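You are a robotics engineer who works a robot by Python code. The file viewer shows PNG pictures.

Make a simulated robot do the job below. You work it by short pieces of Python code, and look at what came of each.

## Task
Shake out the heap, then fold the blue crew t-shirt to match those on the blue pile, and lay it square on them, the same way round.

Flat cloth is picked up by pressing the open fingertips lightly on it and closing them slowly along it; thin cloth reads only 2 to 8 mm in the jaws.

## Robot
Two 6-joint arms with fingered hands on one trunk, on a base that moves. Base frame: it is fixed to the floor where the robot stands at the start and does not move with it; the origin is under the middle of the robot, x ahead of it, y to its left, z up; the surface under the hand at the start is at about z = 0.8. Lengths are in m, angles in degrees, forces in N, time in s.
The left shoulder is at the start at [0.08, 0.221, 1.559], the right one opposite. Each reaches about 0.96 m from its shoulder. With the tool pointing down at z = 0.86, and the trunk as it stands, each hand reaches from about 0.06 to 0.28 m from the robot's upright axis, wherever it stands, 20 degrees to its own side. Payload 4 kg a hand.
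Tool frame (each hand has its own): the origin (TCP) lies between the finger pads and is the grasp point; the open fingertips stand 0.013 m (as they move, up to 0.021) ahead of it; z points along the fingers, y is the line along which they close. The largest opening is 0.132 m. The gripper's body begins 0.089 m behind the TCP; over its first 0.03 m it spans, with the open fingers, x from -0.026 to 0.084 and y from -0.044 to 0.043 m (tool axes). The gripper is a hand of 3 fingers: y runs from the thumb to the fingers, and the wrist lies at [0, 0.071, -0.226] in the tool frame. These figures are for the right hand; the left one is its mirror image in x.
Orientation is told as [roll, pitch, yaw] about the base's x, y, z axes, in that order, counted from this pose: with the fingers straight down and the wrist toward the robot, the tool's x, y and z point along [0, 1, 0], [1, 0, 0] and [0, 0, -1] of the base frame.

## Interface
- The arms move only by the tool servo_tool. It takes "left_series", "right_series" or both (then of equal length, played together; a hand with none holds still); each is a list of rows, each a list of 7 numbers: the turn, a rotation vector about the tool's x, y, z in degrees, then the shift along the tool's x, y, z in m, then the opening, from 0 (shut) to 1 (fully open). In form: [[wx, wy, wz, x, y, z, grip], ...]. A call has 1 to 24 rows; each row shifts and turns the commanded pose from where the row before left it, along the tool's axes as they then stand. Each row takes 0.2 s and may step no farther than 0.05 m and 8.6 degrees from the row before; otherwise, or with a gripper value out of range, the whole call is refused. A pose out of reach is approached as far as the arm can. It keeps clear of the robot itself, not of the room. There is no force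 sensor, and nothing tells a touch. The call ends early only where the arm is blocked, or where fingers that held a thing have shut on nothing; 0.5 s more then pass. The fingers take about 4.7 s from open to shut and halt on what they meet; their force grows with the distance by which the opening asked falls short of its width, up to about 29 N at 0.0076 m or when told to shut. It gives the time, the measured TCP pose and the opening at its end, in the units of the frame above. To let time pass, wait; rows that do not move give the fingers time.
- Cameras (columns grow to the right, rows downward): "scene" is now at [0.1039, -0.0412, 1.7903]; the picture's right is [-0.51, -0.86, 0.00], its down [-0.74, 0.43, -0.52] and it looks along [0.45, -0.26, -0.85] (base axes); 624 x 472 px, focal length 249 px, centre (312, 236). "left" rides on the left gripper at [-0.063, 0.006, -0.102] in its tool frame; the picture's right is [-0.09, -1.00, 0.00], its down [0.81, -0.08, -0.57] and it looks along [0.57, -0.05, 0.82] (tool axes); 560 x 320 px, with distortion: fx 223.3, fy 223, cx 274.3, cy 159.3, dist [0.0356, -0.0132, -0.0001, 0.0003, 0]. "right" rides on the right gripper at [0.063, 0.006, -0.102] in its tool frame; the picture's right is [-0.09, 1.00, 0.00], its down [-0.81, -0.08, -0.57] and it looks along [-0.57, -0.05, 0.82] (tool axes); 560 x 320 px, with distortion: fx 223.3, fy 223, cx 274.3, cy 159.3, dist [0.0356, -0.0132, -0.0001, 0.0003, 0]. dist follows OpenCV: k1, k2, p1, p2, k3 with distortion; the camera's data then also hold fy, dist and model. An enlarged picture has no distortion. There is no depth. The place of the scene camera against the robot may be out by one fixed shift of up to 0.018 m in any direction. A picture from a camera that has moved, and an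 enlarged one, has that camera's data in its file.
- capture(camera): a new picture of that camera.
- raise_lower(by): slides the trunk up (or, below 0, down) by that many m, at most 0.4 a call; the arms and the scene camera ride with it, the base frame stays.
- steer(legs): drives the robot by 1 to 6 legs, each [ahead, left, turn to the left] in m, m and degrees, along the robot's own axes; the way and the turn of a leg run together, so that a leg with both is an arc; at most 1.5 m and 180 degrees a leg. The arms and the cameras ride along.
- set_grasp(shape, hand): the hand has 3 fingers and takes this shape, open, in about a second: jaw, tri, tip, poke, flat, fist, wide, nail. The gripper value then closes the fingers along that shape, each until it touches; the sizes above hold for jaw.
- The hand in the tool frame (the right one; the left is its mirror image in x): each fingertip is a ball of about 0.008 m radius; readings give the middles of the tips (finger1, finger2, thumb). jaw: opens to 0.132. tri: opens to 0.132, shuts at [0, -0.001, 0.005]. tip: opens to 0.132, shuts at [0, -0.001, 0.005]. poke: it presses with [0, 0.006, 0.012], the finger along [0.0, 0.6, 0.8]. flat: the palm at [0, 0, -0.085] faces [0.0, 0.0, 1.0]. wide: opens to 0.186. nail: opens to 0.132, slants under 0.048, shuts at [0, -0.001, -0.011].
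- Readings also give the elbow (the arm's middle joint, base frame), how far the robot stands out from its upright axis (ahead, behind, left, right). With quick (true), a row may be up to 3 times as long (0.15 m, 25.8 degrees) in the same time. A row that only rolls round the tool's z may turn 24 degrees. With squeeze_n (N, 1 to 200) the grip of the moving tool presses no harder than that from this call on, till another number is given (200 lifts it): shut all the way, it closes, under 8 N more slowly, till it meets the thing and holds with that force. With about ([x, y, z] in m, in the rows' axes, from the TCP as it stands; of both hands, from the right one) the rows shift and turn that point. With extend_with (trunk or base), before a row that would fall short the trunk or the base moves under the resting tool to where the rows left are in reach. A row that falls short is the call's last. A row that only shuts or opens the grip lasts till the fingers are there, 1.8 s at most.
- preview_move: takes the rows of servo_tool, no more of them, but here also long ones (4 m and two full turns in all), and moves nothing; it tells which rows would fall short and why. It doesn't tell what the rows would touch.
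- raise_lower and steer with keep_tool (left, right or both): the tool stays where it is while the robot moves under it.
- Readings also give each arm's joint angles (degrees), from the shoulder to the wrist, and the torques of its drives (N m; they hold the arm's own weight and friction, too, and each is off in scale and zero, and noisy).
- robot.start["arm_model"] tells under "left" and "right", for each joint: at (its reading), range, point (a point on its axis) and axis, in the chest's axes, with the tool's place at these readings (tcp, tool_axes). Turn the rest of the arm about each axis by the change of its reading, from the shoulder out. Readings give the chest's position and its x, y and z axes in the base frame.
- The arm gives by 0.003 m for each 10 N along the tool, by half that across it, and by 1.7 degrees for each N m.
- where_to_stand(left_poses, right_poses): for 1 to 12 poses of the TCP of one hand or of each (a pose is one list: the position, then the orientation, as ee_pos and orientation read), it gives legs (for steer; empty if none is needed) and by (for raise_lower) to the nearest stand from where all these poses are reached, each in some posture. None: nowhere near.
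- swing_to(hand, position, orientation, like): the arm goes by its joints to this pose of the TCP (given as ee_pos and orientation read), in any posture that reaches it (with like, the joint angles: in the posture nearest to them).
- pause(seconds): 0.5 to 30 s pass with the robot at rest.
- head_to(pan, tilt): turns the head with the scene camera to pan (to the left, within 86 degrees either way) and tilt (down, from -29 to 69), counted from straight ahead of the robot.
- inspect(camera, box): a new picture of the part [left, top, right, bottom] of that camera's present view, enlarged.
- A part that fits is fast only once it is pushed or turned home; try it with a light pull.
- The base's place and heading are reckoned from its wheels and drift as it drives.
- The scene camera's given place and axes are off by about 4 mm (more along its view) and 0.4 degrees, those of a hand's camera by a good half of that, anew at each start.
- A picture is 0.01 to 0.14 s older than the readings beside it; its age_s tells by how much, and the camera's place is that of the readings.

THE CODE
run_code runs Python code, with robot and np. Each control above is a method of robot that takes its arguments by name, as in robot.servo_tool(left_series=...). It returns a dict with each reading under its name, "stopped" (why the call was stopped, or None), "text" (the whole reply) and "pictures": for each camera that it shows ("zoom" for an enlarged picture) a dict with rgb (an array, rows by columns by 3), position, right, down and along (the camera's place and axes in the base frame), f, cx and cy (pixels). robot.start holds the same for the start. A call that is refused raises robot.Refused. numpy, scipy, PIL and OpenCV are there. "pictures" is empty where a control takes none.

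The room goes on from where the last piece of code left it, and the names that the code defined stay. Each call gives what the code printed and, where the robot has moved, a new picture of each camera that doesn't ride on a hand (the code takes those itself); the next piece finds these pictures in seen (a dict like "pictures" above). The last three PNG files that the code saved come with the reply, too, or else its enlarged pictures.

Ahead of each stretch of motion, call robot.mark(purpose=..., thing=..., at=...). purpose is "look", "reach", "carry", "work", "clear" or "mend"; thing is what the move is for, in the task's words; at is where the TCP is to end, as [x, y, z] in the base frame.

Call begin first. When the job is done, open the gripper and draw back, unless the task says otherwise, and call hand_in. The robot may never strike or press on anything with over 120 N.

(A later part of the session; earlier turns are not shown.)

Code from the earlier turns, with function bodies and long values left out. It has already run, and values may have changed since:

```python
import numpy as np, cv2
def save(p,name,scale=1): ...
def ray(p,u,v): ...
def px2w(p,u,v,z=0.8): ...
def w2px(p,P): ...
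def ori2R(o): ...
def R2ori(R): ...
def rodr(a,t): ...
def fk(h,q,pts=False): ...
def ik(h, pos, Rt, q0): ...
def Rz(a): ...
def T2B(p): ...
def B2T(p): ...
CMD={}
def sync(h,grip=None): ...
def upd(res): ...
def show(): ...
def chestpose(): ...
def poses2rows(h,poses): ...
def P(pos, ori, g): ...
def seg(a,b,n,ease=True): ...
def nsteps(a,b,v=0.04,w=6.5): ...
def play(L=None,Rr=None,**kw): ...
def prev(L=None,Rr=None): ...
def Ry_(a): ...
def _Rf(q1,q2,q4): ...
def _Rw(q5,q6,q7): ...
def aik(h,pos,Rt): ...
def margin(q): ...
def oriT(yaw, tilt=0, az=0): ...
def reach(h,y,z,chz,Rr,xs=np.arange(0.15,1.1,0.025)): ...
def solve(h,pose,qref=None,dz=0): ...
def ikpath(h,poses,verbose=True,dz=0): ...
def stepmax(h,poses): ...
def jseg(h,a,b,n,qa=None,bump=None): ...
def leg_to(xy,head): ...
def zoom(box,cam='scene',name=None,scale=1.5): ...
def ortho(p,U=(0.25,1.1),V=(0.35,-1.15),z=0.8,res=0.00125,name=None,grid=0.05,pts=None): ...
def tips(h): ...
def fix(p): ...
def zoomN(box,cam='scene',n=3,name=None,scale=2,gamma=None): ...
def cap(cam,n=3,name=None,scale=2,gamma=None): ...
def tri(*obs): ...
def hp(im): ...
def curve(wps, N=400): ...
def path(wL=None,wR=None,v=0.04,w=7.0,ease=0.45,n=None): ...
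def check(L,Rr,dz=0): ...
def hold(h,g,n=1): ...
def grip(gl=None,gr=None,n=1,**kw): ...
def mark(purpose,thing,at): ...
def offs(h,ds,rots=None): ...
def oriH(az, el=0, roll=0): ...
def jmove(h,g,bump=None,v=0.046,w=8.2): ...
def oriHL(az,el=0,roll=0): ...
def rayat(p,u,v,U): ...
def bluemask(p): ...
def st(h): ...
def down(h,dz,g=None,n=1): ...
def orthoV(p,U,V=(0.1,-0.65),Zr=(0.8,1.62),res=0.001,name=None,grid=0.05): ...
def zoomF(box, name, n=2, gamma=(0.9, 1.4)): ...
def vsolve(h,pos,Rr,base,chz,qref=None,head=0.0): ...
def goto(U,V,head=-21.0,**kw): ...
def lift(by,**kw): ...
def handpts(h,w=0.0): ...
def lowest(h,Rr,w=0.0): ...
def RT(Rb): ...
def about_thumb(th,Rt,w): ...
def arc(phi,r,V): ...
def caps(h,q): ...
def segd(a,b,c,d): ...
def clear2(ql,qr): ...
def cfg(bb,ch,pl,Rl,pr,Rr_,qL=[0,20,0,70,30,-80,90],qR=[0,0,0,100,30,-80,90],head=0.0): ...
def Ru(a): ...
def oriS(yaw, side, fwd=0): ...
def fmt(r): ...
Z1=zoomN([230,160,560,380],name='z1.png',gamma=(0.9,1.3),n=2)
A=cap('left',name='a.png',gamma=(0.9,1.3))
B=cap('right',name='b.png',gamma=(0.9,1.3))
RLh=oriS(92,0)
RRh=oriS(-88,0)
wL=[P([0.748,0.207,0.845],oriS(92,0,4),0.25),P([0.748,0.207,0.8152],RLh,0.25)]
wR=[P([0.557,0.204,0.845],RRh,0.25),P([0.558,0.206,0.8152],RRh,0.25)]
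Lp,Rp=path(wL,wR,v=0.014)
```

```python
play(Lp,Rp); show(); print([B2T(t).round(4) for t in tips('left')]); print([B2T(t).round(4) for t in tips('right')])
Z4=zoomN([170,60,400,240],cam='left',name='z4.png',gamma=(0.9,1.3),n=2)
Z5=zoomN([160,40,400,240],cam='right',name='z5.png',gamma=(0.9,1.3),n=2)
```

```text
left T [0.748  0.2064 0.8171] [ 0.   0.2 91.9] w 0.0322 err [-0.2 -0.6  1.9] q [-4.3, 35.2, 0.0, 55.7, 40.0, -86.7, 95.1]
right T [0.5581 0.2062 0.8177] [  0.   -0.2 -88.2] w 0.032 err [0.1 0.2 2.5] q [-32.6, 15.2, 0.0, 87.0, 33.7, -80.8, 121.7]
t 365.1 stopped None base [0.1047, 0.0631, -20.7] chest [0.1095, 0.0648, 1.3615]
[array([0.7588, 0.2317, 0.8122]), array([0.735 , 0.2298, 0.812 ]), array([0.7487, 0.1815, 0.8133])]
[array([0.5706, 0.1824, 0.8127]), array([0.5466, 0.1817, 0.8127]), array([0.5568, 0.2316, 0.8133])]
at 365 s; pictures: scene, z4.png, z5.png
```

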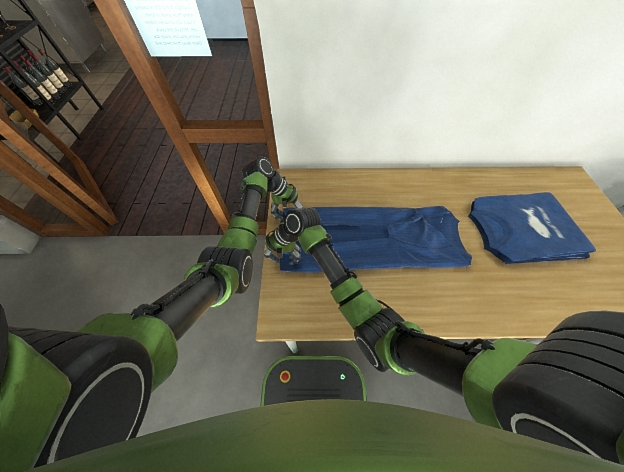

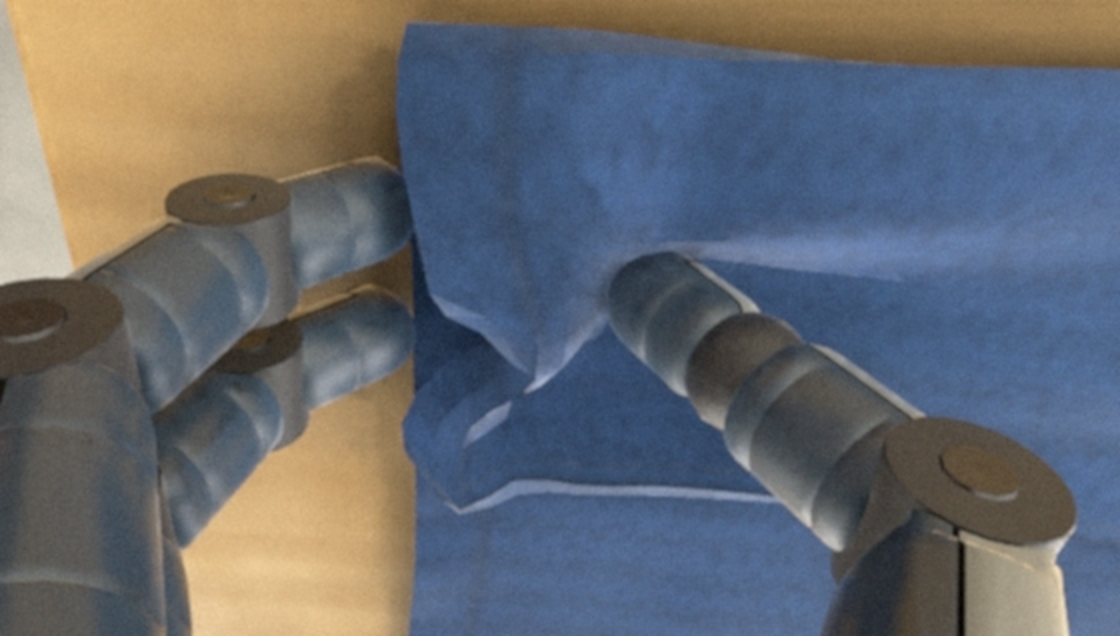

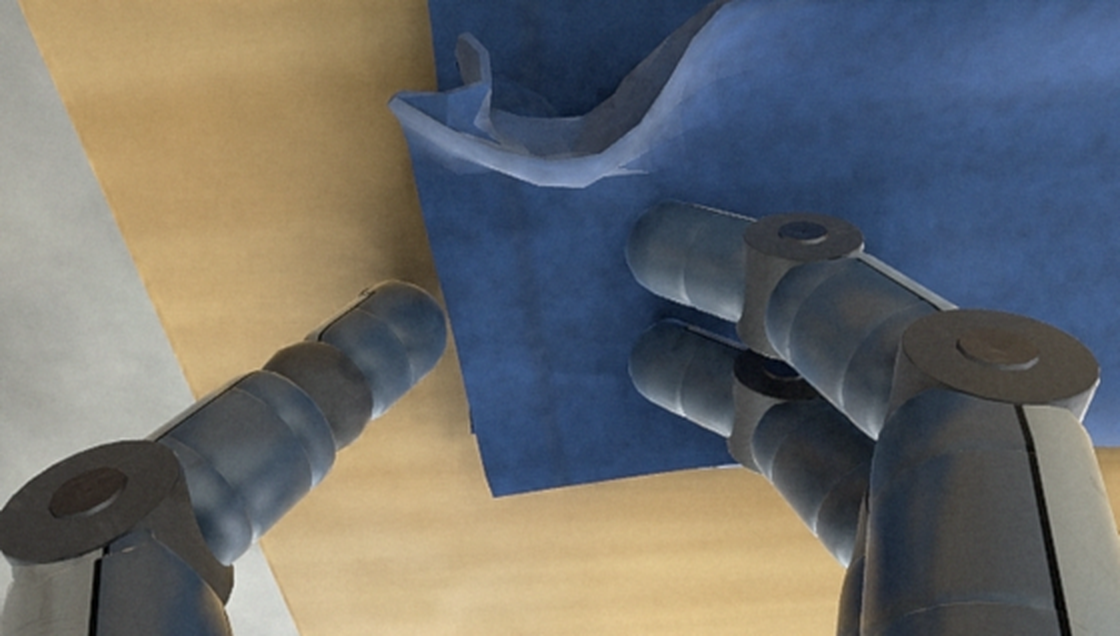

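```python
RLh=oriS(92,-3); RRh=oriS(-88,-3)
wL=[P([0.748,0.2055,0.8145],RLh,0.22),P([0.748,0.199,0.8135],RLh,0.0)]
wR=[P([0.558,0.2045,0.8145],RRh,0.22),P([0.558,0.198,0.8135],RRh,0.0)]
La,Ra_=path(wL[:1],wR[:1],n=2); play(La,Ra_)
Lp,Rp=path(wL[1:],wR[1:],n=8); play(Lp,Rp,squeeze_n=15); grip(0,0,1)
for h in ('left','right'):
    p,Rr,g=CMD[h]; print(h,((tips(h)-p)@Rr).round(4).tolist())
Z4=zoomN([170,60,400,240],cam='left',name='z4.png',gamma=(0.9,1.3),n=2)
Z5=zoomN([160,40,400,240],cam='right',name='z5.png',gamma=(0.9,1.3),n=2); show()
```

```text
left [[-0.0127, 0.0109, 0.0027], [0.012, 0.0092, 0.0016], [0.0003, -0.0076, -0.0002]]
right [[0.0127, 0.0066, 0.0007], [-0.0106, 0.008, -0.0001], [0.0014, -0.008, -0.002]]
left T [0.7482 0.1995 0.8148] [ 0.1  2.9 91.8] w 0.0106 err [0.4 0.4 1.3] q [-3.9, 35.3, 0.0, 54.5, 42.8, -86.0, 94.0]
right T [0.5592 0.1994 0.8157] [  0.1  -2.9 -88.1] w 0.0088 err [1.6 0.9 2.2] q [-32.9, 15.5, 0.0, 86.8, 31.3, -82.0, 122.3]
t 369.4 stopped None base [0.1047, 0.0631, -20.7] chest [0.1097, 0.0651, 1.3613]
at 369 s; pictures: scene, z4.png, z5.png
```

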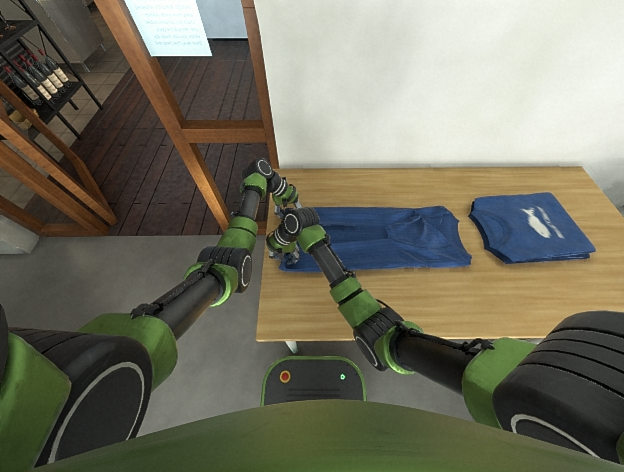

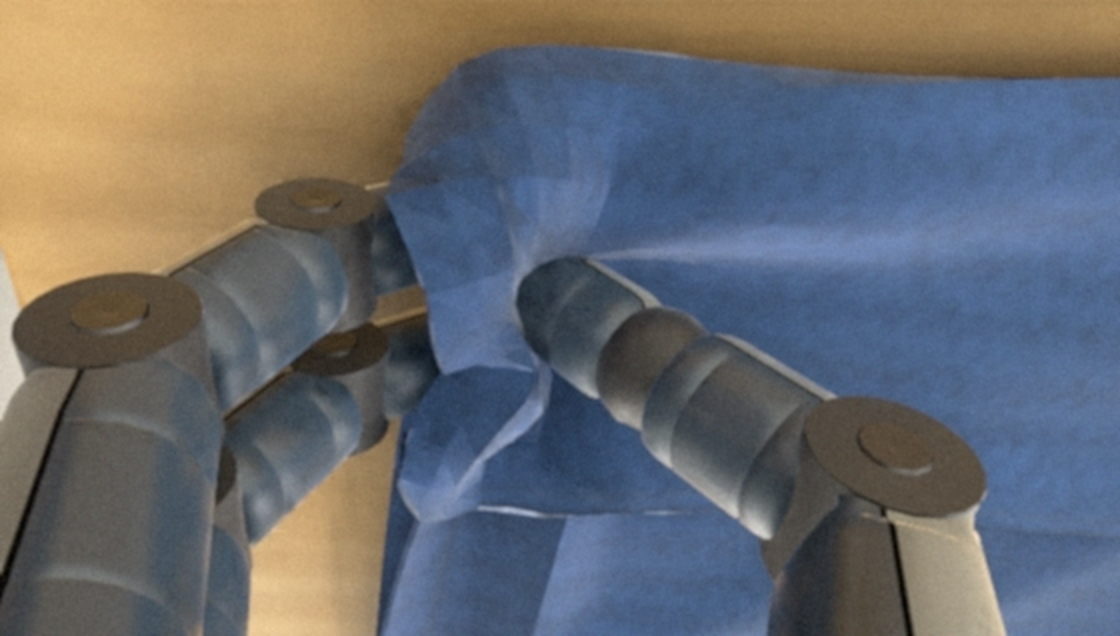

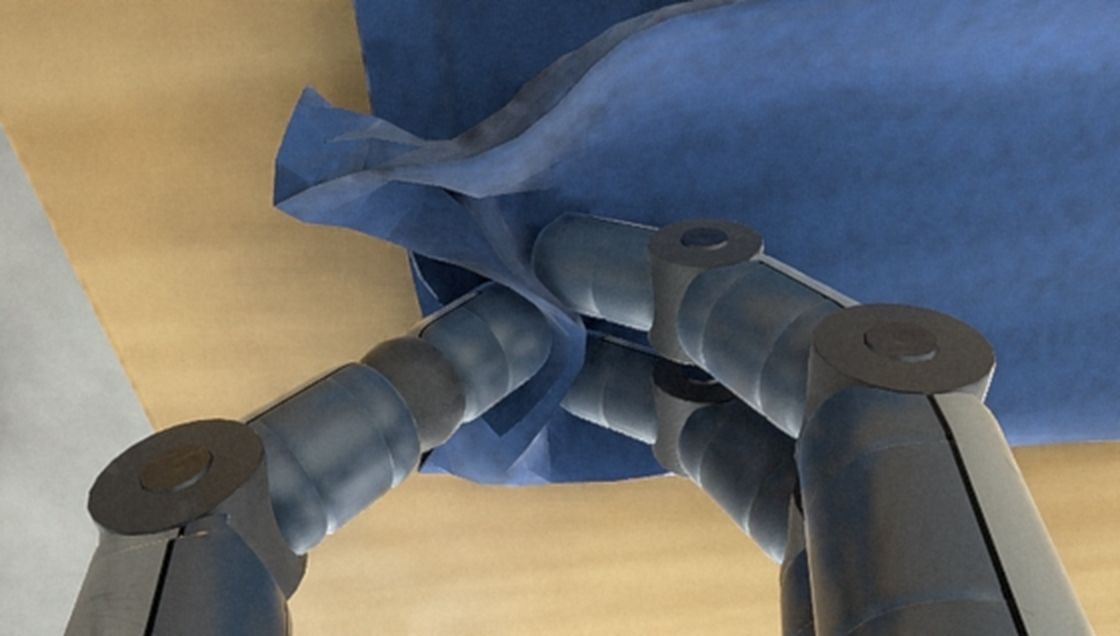

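```python
sync('left'); sync('right')
mark('work','half fold of the t-shirt',[0.558,-0.37,0.85])
wL=[P([0.748,0.192,0.862],oriS(92,-3,5),0.0)]; wR=[P([0.558,0.191,0.862],oriS(-88,0,4),0.0)]
Lp,Rp=path(wL,wR,v=0.016); check(Lp,Rp); play(Lp,Rp); show()
A=cap('left',name='a.png',gamma=(0.9,1.3)); B=cap('right',name='b.png',gamma=(0.9,1.3))
Z1=zoomN([240,170,400,300],name='z1.png',gamma=(0.9,1.3),n=2)
```

```text
left margins [29, 29, 28, 27, 27] maxjump 4.2 end q [ -5.  32.   0.  67.  42. -88.  98.]
  n 5 step (np.float64(1.4), np.float64(0.013))
right margins [33, 32, 31, 30, 30] maxjump 3.0 end q [-31.  13.   0.  97.  32. -85. 122.]
  n 5 step (np.float64(1.3), np.float64(0.013))
left T [0.748  0.1918 0.8608] [-4.9  3.1 92. ] w 0.0103 err [-0.  -0.2 -1.2] q [-4.8, 31.0, 0.0, 69.3, 42.1, -89.1, 98.7]
right T [0.5574 0.19   0.8598] [  3.6  -0.1 -87.8] w 0.0083 err [-0.9 -0.7 -2.2] q [-31.8, 12.9, 0.0, 97.3, 32.2, -85.7, 123.0]
t 371.0 stopped None base [0.1047, 0.0631, -20.7] chest [0.1105, 0.0647, 1.3613]
at 371 s; pictures: scene, a.png, b.png, z1.png
```

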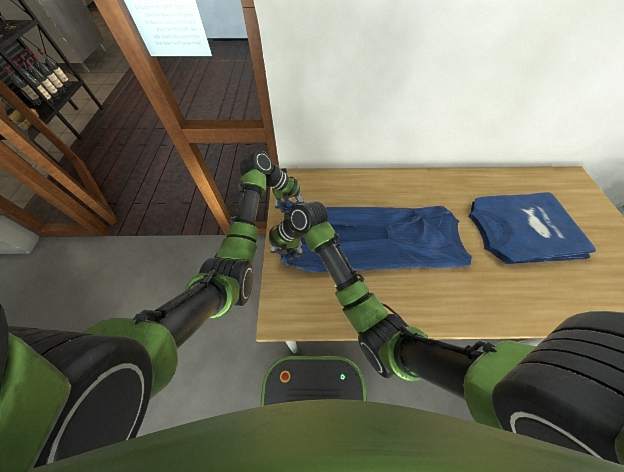

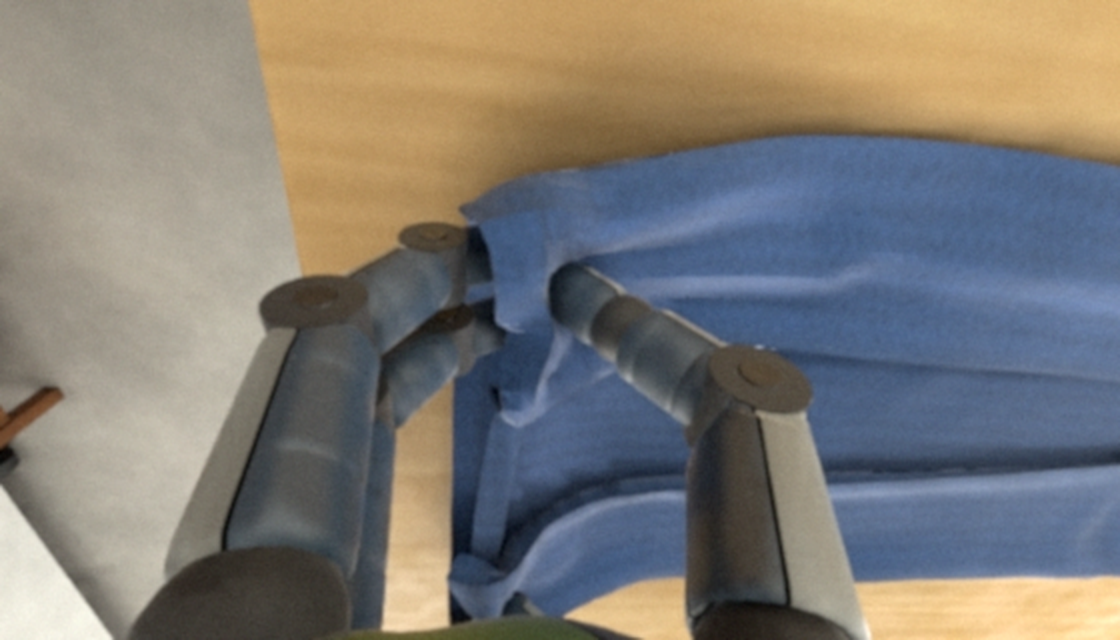

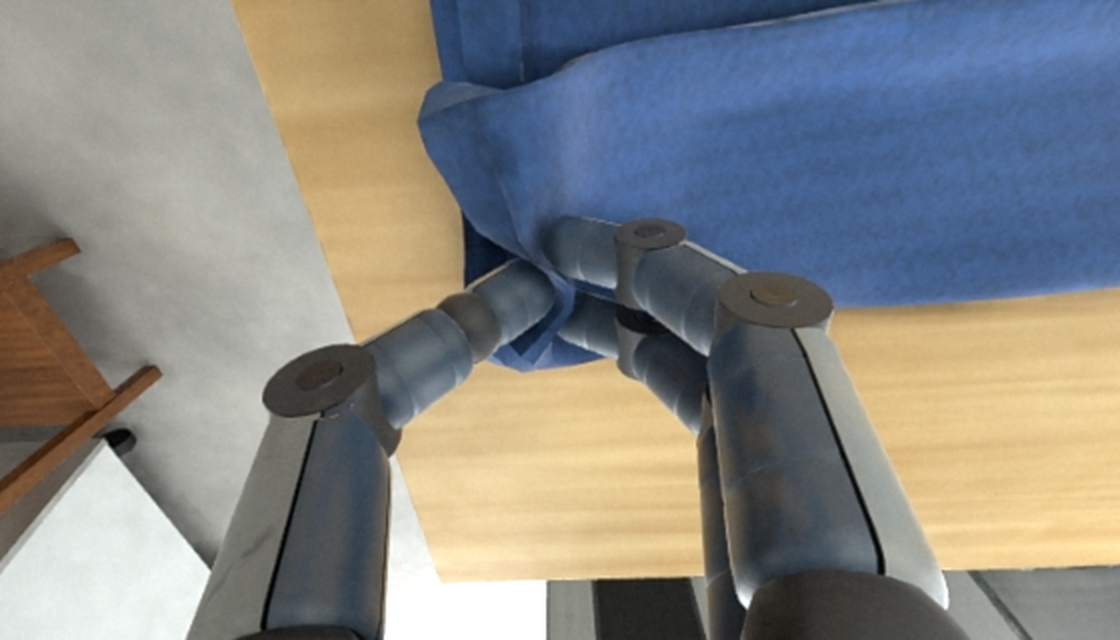

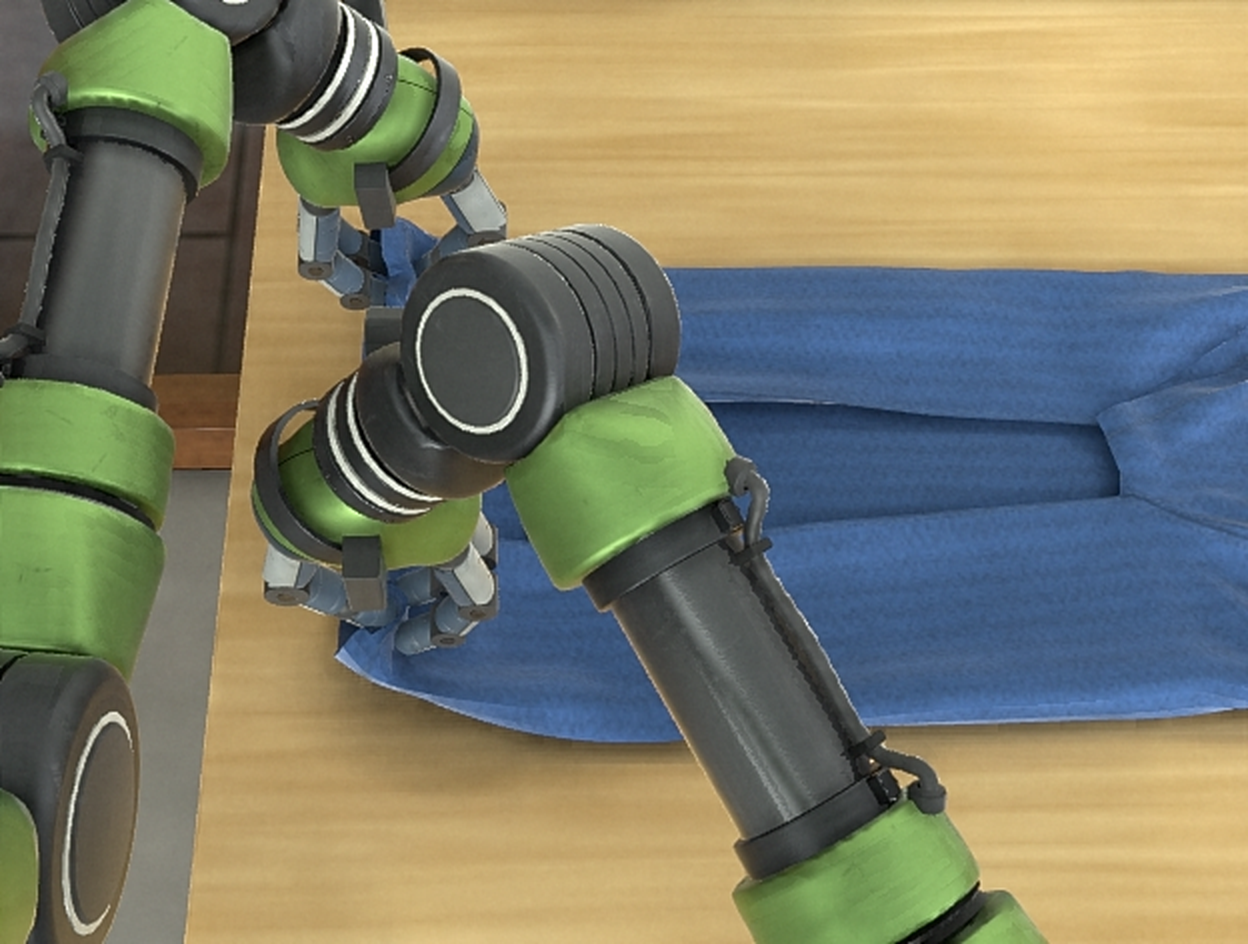

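```python
for bV in (0.18,0.25,0.30,0.35):
  for sl,sr,fr in ((-25,-25,0),(-28,-20,0),(-28,-20,10),(-28,-22,-8)):
    print(bV,sl,sr,fr,fmt(cfg((0.07,bV),1.361,[0.748,0.285,0.815],oriS(92,sl),[0.558,0.285,0.815],oriS(-88,sr,fr))),
      fmt(cfg((0.07,bV),1.39,[0.748,0.285,0.815],oriS(92,sl),[0.558,0.285,0.815],oriS(-88,sr,fr))))
S=cap('scene',n=1,name='s.png')
```

```text
0.18 -25 -25 0 (27, 26, 0.002, 'fore', 'wrist', 37, 71) (17, 31, 0.015, 'fore', 'wrist', 19, 66)
0.18 -28 -20 0 (27, 27, 0.027, 'fore', 'wrist', 33, 75) ('far 0.725', ([-39, 24, 0, 70, 16, -82, 127], 32))
0.18 -28 -20 10 (27, 32, 0.028, 'fore', 'wrist', 33, 82) ('far 0.725', ([-42, 18, 0, 78, 11, -78, 125], 37))
0.18 -28 -22 -8 (27, 25, 0.017, 'fore', 'wrist', 33, 67) ('far 0.725', ([-38, 29, 0, 61, 19, -85, 129], 29))
0.25 -25 -25 0 (33, 21, 0.019, 'fore', 'wrist', 38, 82) (19, 26, 0.026, 'fore', 'wrist', 21, 78)
0.25 -28 -20 0 (32, 23, 0.04, 'fore', 'wrist', 34, 85) ('far 0.723', ([-33, 17, 0, 81, 18, -87, 122], 27))
0.25 -28 -20 10 (32, 28, 0.048, 'fore', 'wrist', 34, 92) ('far 0.723', ([-35, 11, 0, 88, 13, -82, 119], 33))
0.25 -28 -22 -8 (32, 19, 0.029, 'fore', 'wrist', 34, 78) ('far 0.723', ([-32, 22, 0, 73, 20, -91, 125], 23))
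0.3 -25 -25 0 (32, 18, 0.036, 'fore', 'wrist', 35, 88) ('far 0.722', ([-30, 14, 0, 84, 14, -92, 119], 23))
0.3 -28 -20 0 (29, 19, 0.043, 'body', 'cam', 32, 91) ('far 0.726', ([-28, 13, 0, 86, 18, -91, 117], 24))
0.3 -28 -20 10 (29, 26, 0.059, 'body', 'cam', 32, 97) ('far 0.726', ([-30, 7, 0, 93, 14, -84, 114], 30))
0.3 -28 -22 -8 (29, 15, 0.029, 'body', 'cam', 32, 83) ('far 0.726', ([-27, 18, 0, 79, 20, -95, 121], 20))
0.35 -25 -25 0 (26, 16, 0.045, 'body', 'cam', 28, 93) ('far 0.730', ([-24, 11, 0, 89, 14, -94, 114], 20))
0.35 -28 -20 0 (22, 17, 0.043, 'body', 'cam', 24, 95) ('far 0.733', ([-22, 9, 0, 91, 19, -93, 112], 21))
0.35 -28 -20 10 (22, 23, 0.064, 'body', 'cam', 24, 101) ('far 0.733', ([-24, 4, 0, 97, 16, -87, 108], 28))
0.35 -28 -22 -8 (22, 12, 0.026, 'body', 'cam', 24, 88) ('far 0.733', ([-21, 14, 0, 84, 20, -98, 117], 17))
at 371 s; pictures: s.png
```

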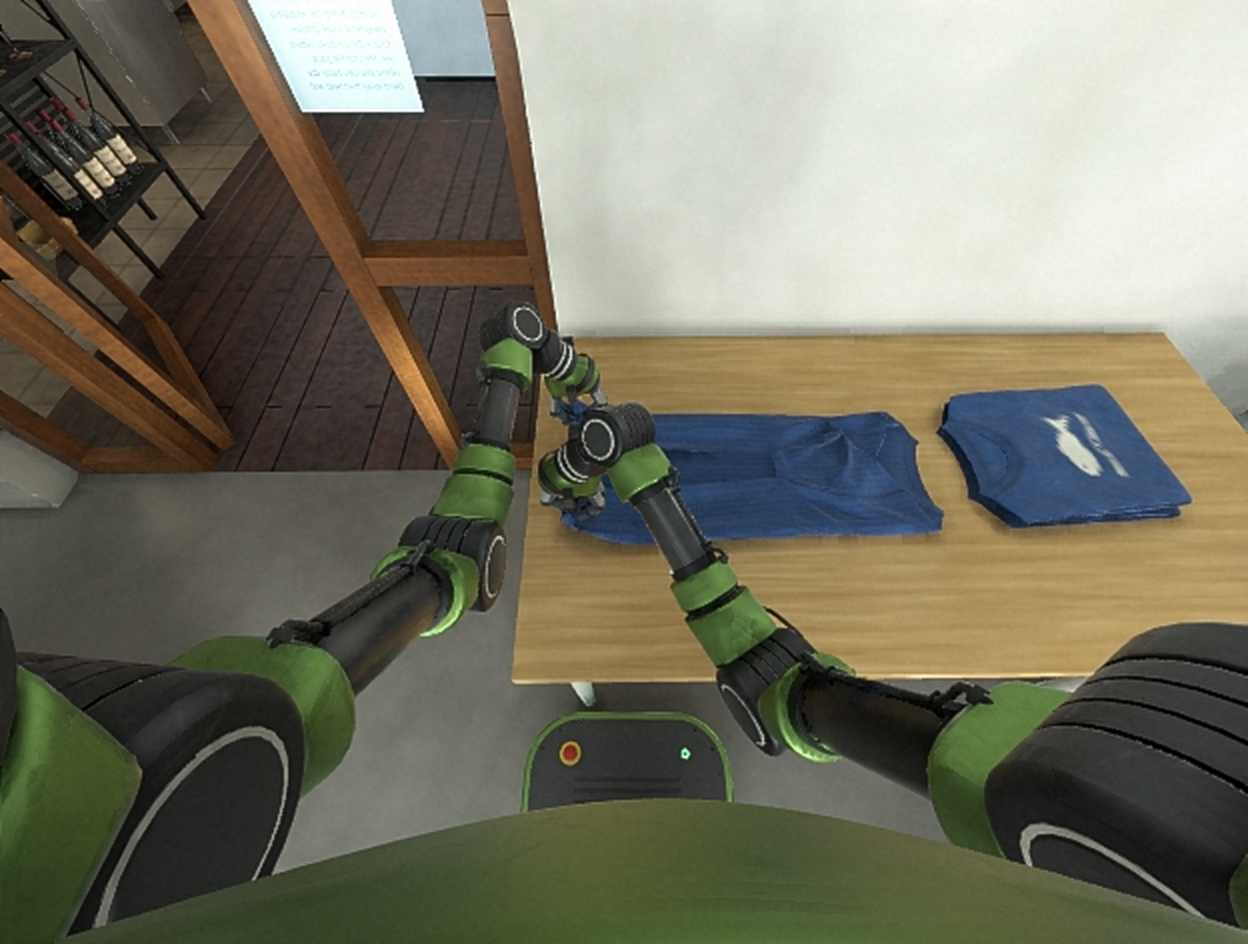

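```python
mark('mend','hem of the t-shirt',[0.556,0.286,0.832])
wL=[P([0.751,0.199,0.832],oriS(92,-8,5),0.0)]; wR=[P([0.555,0.199,0.832],oriS(-88,-6,2),0.0)]
Lp,Rp=path(wL,wR,v=0.012); check(Lp,Rp); play(Lp,Rp)
goto(0.074,0.096+0.087,head=-20.7); show()
A=cap('left',name='a.png',gamma=(0.9,1.3)); B=cap('right',name='b.png',gamma=(0.9,1.3))
Z1=zoomN([230,160,560,380],name='z1.png',gamma=(0.9,1.3),n=2); 
```

```text
left margins [27, 28, 29, 29, 30] maxjump 2.4 end q [ -2.  32.   0.  61.  48. -85.  92.]
  n 5 step (np.float64(1.4), np.float64(0.009))
right margins [30, 30, 30, 31, 31] maxjump 2.1 end q [-34.  16.   0.  89.  27. -84. 124.]
  n 5 step (np.float64(1.8), np.float64(0.009))
base T [0.077 0.11  0.   ] -21.0 stopped in leg 1: the robot was blocked (the scanner: something stands in the base's way); the commanded pose is now the measured one
left T [0.7514 0.2071 0.8305] [-4.7  8.3 92.2] w 0.0101 err [0. 0. 0.] q [-2.2, 31.2, 0.0, 62.5, 47.8, -85.6, 92.5]
right T [0.5543 0.2059 0.8298] [  1.7  -6.3 -87.7] w 0.0077 err [0. 0. 0.] q [-34.9, 15.4, 0.0, 89.9, 27.1, -84.8, 124.3]
t 375.2 stopped stopped in leg 1: the robot was blocked (the scanner: something stands in the base's way); the commanded pose is now the measured one base [0.1112, 0.0756, -21.0] chest [0.1135, 0.0725, 1.3613]
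at 375 s; pictures: scene, a.png, b.png, z1.png
```

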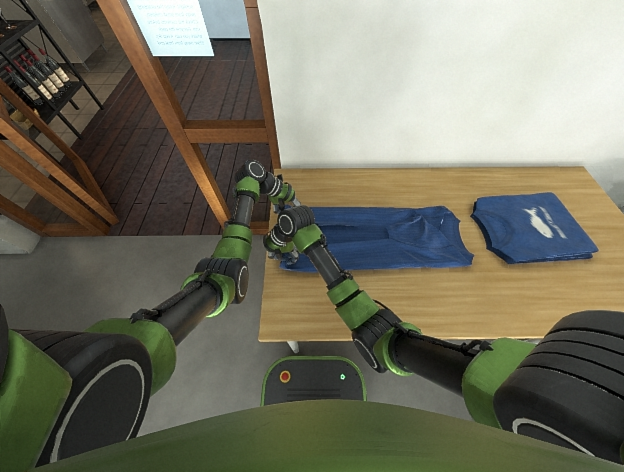

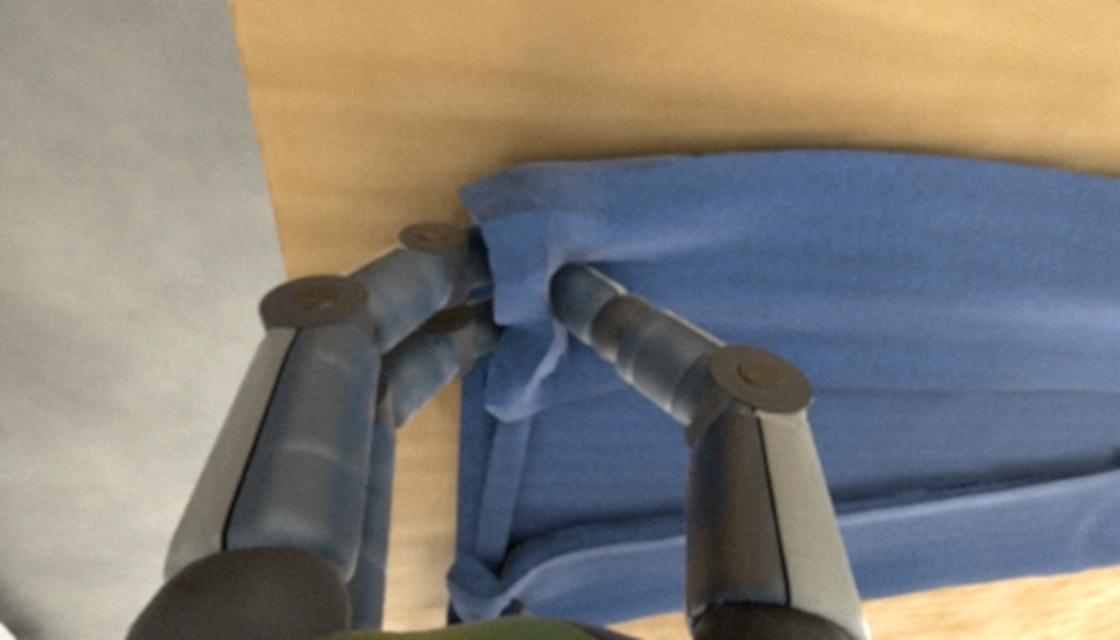

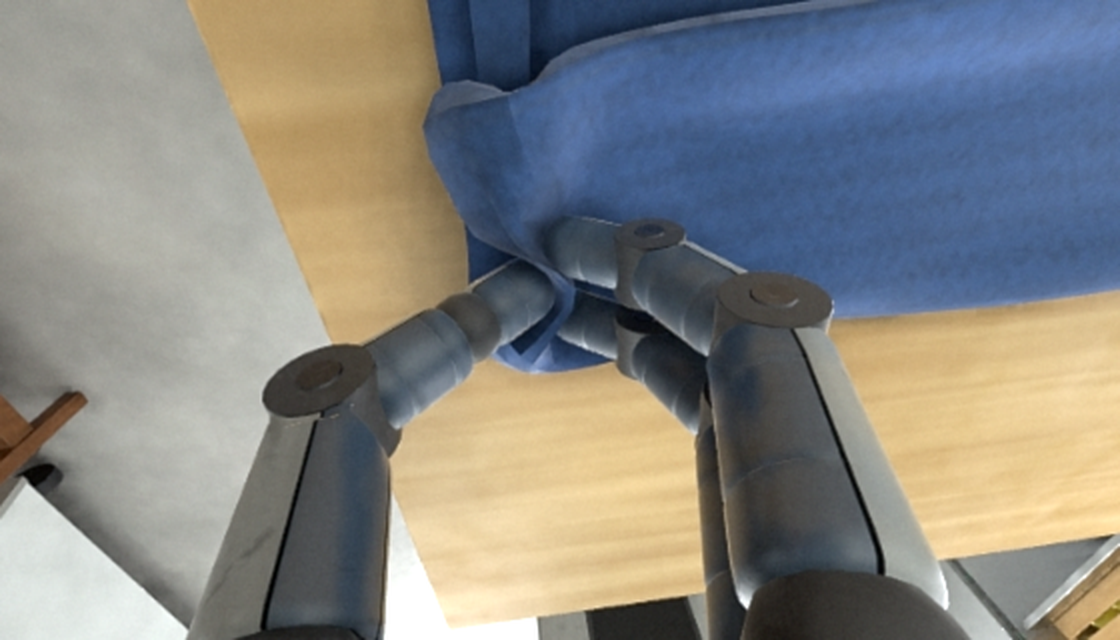

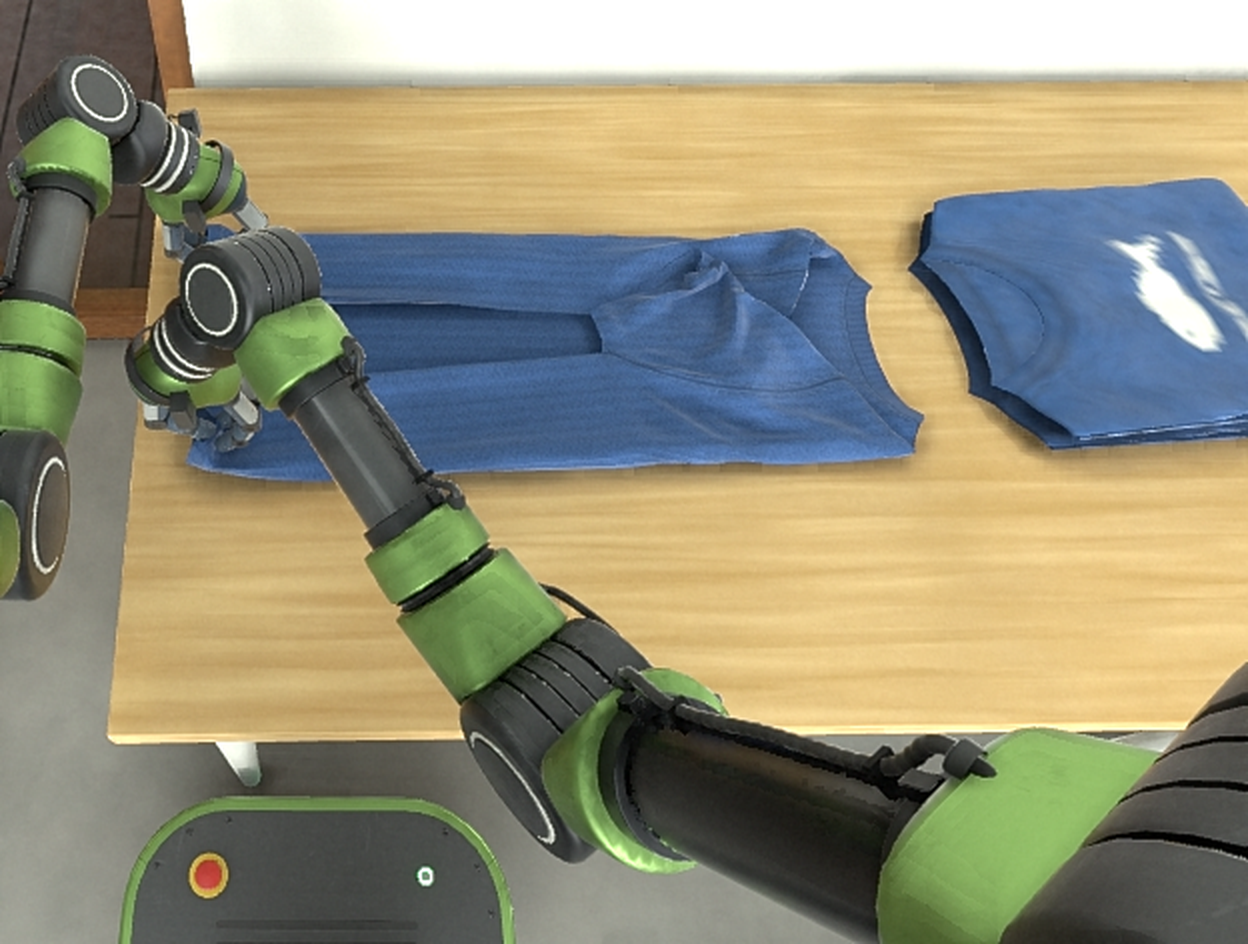

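```python
for bb in ((0.077,0.11),(0.05,0.19),(0.045,0.22)):
  for sl,fl,sr,fr in ((-30,6,-18,6),(-35,8,-20,8),(-30,14,-20,8),(-30,14,-24,10)):
    print(bb,sl,fl,sr,fr,fmt(cfg(bb,1.361,[0.748,0.285,0.815],oriS(92,sl,fl),[0.558,0.275,0.815],oriS(-88,sr,fr))))
print('foot',B2T(px2w(Z1,253/2,783/2,0.0)),'base front',B2T(px2w(Z1,300/2,796/2,0.3)))
```

```text
(0.077, 0.11) -30 6 -18 6 (23, 35, 0.019, 'fore', 'wrist', 42, 72)
(0.077, 0.11) -35 8 -20 8 (22, 35, 0.013, 'fore', 'wrist', 38, 72)
(0.077, 0.11) -30 14 -20 8 (27, 35, -0.001, 'fore', 'wrist', 53, 72)
(0.077, 0.11) -30 14 -24 10 (27, 35, -0.004, 'fore', 'wrist', 53, 69)
(0.05, 0.19) -30 6 -18 6 (30, 30, 0.044, 'fore', 'wrist', 33, 80)
(0.05, 0.19) -35 8 -20 8 (26, 31, 0.049, 'fore', 'wrist', 29, 80)
(0.05, 0.19) -30 14 -20 8 (35, 31, 0.028, 'fore', 'wrist', 48, 80)
(0.05, 0.19) -30 14 -24 10 (35, 30, 0.015, 'fore', 'wrist', 48, 79)
(0.045, 0.22) -30 6 -18 6 (27, 28, 0.056, 'body', 'cam', 30, 83)
(0.045, 0.22) -35 8 -20 8 (24, 29, 0.051, 'body', 'cam', 26, 84)
(0.045, 0.22) -30 14 -20 8 (38, 29, 0.033, 'fore', 'wrist', 46, 84)
(0.045, 0.22) -30 14 -24 10 (38, 29, 0.027, 'fore', 'wrist', 46, 83)
foot [0.36133291 0.20612553 0.        ] base front [0.31150329 0.13053033 0.3       ]
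at 375 s; pictures: none, as the robot has not moved
```

```python
print([B2T(px2w(A,459/2,450/2,0.803)).round(3),B2T(px2w(B,468/2,250/2,0.803)).round(3),B2T(px2w(B,430/2,10/2,0.803)).round(3)],'edge',B2T(px2w(A,283/2,260/2,0.80)).round(3),B2T(px2w(B,320/2,315/2,0.80)).round(3))
sync('left'); sync('right')
wL=[P([0.751,0.287,0.829],oriS(92,-26,5),0.0)]; wR=[P([0.555,0.286,0.829],oriS(-88,-14,4),0.0)]
Lp,Rp=path(wL,wR,v=0.014); check(Lp,Rp); prev(Lp,Rp)
```

```text
[array([0.665, 0.229, 0.803]), array([0.559, 0.228, 0.803]), array([0.62 , 0.228, 0.803])] edge [0.743 0.282 0.8  ] [0.539 0.28  0.8  ]
left margins [30, 29, 28, 27, 25, 24, 23, 23] maxjump 2.9 end q [ 12.  36.   0.  46.  66. -92.  77.]
  n 8 step (np.float64(2.7), np.float64(0.012))
right margins [31, 31, 32, 33, 33, 34, 35, 35] maxjump 2.6 end q [-45.  26.   0.  74.  17. -80. 131.]
  n 8 step (np.float64(1.2), np.float64(0.012))
every row is in reach
left fingertips at the last pose, as now bent (base frame): [[0.818, 0.002, 0.822], [0.795, 0.008, 0.822], [0.802, -0.008, 0.832]]
right fingertips at the last pose, as now bent (base frame): [[0.629, 0.057, 0.829], [0.607, 0.064, 0.826], [0.622, 0.074, 0.826]]
at 375 s; pictures: scene
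```

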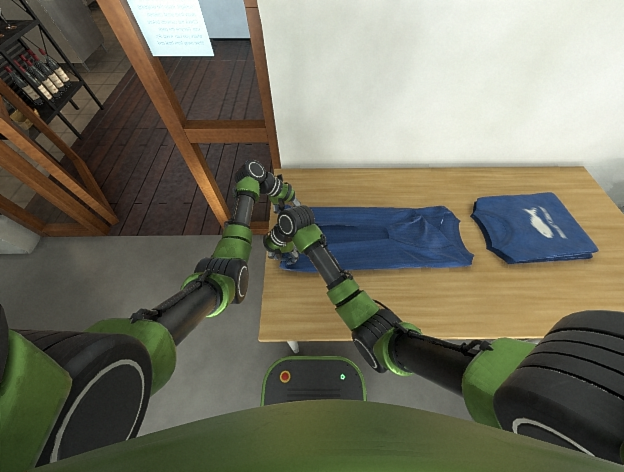

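```python
play(Lp,Rp); show()
A=cap('left',name='a.png',gamma=(0.9,1.3)); B=cap('right',name='b.png',gamma=(0.9,1.3))
Z1=zoomN([200,160,530,380],name='z1.png',gamma=(0.9,1.3),n=2); 
```

```text
left T [0.7509 0.287  0.8288] [-3.8 26.1 92.4] w 0.0077 err [-0.1 -0.  -0.2] q [11.7, 35.0, 0.0, 48.9, 65.6, -93.0, 78.1]
right T [0.5549 0.2862 0.8289] [  3.7 -14.2 -88. ] w 0.0077 err [-0.   0.2 -0.1] q [-45.1, 25.9, 0.0, 74.7, 16.6, -80.5, 131.6]
t 377.2 stopped None base [0.1112, 0.0756, -21.0] chest [0.1143, 0.0736, 1.3613]
at 378 s; pictures: scene, a.png, b.png, z1.png
```

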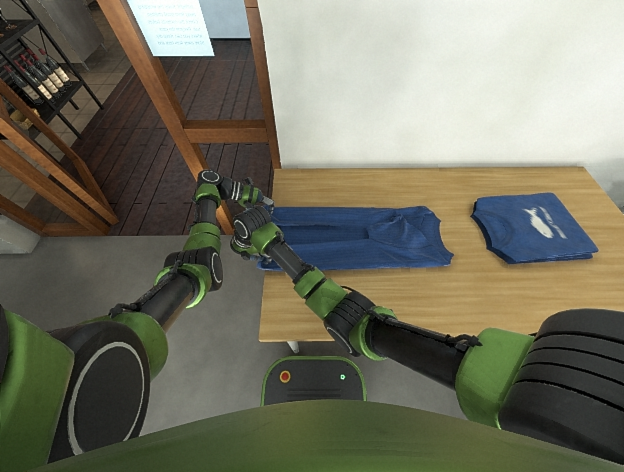

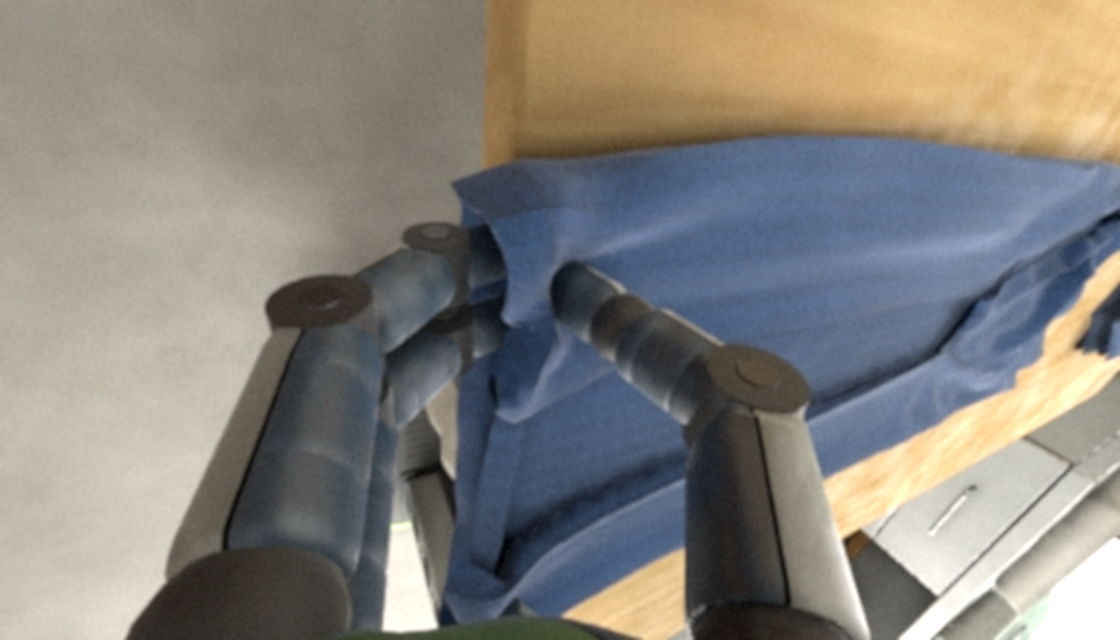

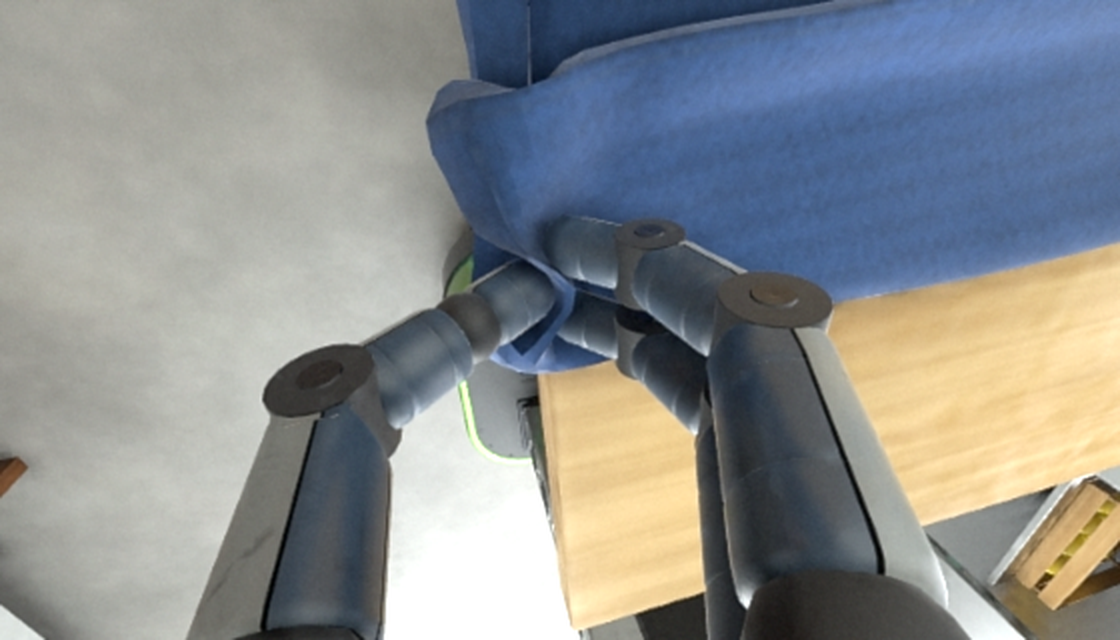

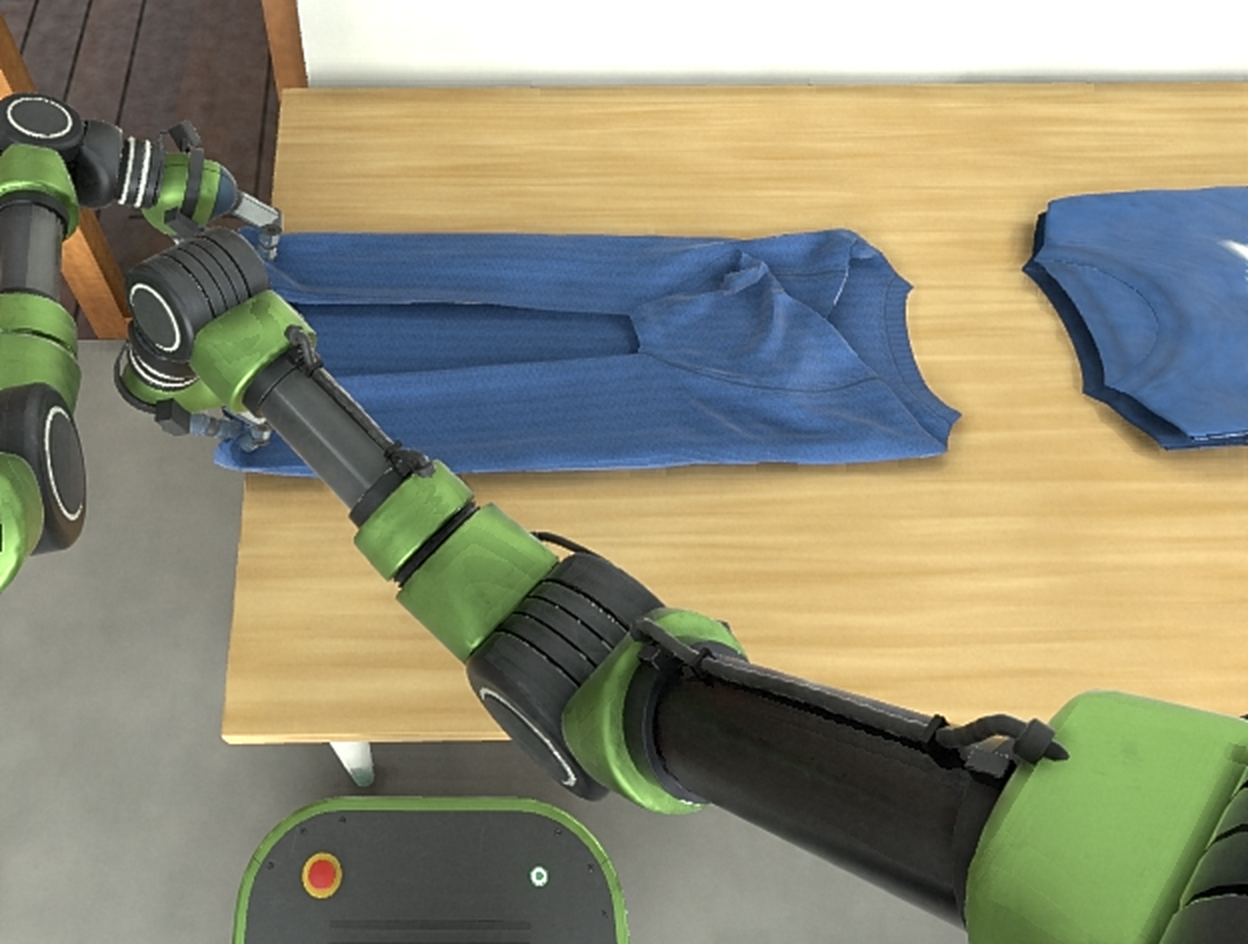

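```python
def outer_pose(h,outer,Rt,w):
    # pose that puts the outer tip (left: fingers' middle, right: thumb) at 'outer'
    off=np.array([0,w/2+0.008,0.005]) if h=='left' else np.array([0,-(w/2+0.0088),0.004])
    return P(np.array(outer)-Rt@off,Rt,w/0.132)
RLo=oriS(92,-32,4); RRo=oriS(-88,-21,4)
wL=[outer_pose('left',[0.750,0.312,0.818],oriS(92,-29,4),0.028),outer_pose('left',[0.749,0.330,0.798],RLo,0.052)]
wR=[outer_pose('right',[0.556,0.316,0.820],oriS(-88,-17,4),0.036),outer_pose('right',[0.557,0.332,0.800],RRo,0.07)]
Lp,Rp=path(wL,wR,n=13); check(Lp,Rp); prev(Lp,Rp)
print(clear2(solve('left',Lp[-1]) if False else vsolve('left',B2T(Lp[-1][0]),RLo,(0.077,0.11),1.361,qref=[0,20,0,70,30,-80,90])[0],vsolve('right',B2T(Rp[-1][0]),RRo,(0.077,0.11),1.361,qref=[-40,20,0,70,30,-80,120])[0]))
```

```text
left margins [22, 22, 22, 21, 21, 21, 21, 21, 20, 21, 21, 21, 21] maxjump 2.5 end q [ 15.  42.   0.  31.  70. -94.  68.]
  n 13 step (np.float64(0.6), np.float64(0.003))
right margins [35, 35, 34, 34, 34, 34, 34, 34, 34, 34, 35, 35, 35] maxjump 1.2 end q [-47.  31.   0.  64.  12. -80. 133.]
  n 13 step (np.float64(0.6), np.float64(0.003))
every row is in reach
left fingertips at the last pose, as now bent (base frame): [[0.823, 0.018, 0.812], [0.799, 0.023, 0.812], [0.806, 0.008, 0.823]]
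right fingertips at the last pose, as now bent (base frame): [[0.635, 0.062, 0.82], [0.612, 0.069, 0.818], [0.628, 0.079, 0.816]]
(np.float64(0.008), 'fore', 'wrist')
at 378 s; pictures: scene
```

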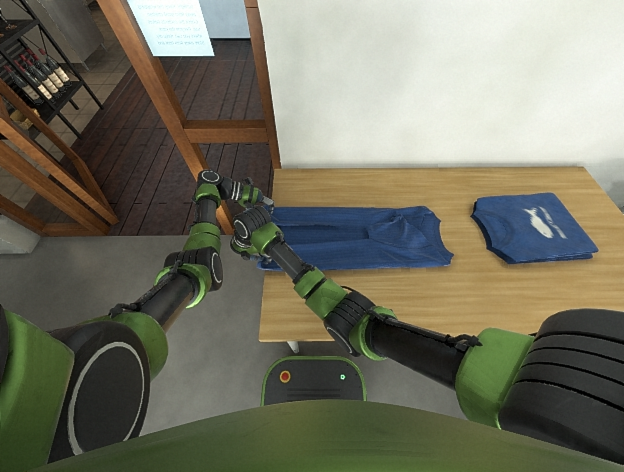

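```python
play(Lp,Rp); show(); print([B2T(t).round(4) for t in tips('left')]); print([B2T(t).round(4) for t in tips('right')])
A=cap('left',name='a.png',gamma=(0.9,1.3)); B=cap('right',name='b.png',gamma=(0.9,1.3))
Z1=zoomN([200,170,320,290],name='z1.png',gamma=(0.9,1.3),n=2); 
```

```text
left T [0.7502 0.3045 0.8205] [-2.7 31.9 92.5] w 0.052 err [0.6 0.4 0.2] q [14.8, 40.3, 0.0, 35.1, 69.9, -94.8, 70.3]
right T [0.5582 0.2931 0.8198] [  3.  -21.1 -87.8] w 0.07 err [0.2 0.5 0.3] q [-47.2, 31.1, 0.0, 64.9, 11.7, -80.7, 133.2]
t 381.5 stopped None base [0.1112, 0.0756, -21.0] chest [0.1142, 0.0736, 1.3613]
[array([0.7614, 0.3313, 0.7979]), array([0.7375, 0.3292, 0.7981]), array([0.7525, 0.2731, 0.8356])]
[array([0.5711, 0.2512, 0.8314]), array([0.5481, 0.2503, 0.8284]), array([0.5567, 0.3324, 0.8009])]
at 382 s; pictures: scene, a.png, b.png, z1.png
```

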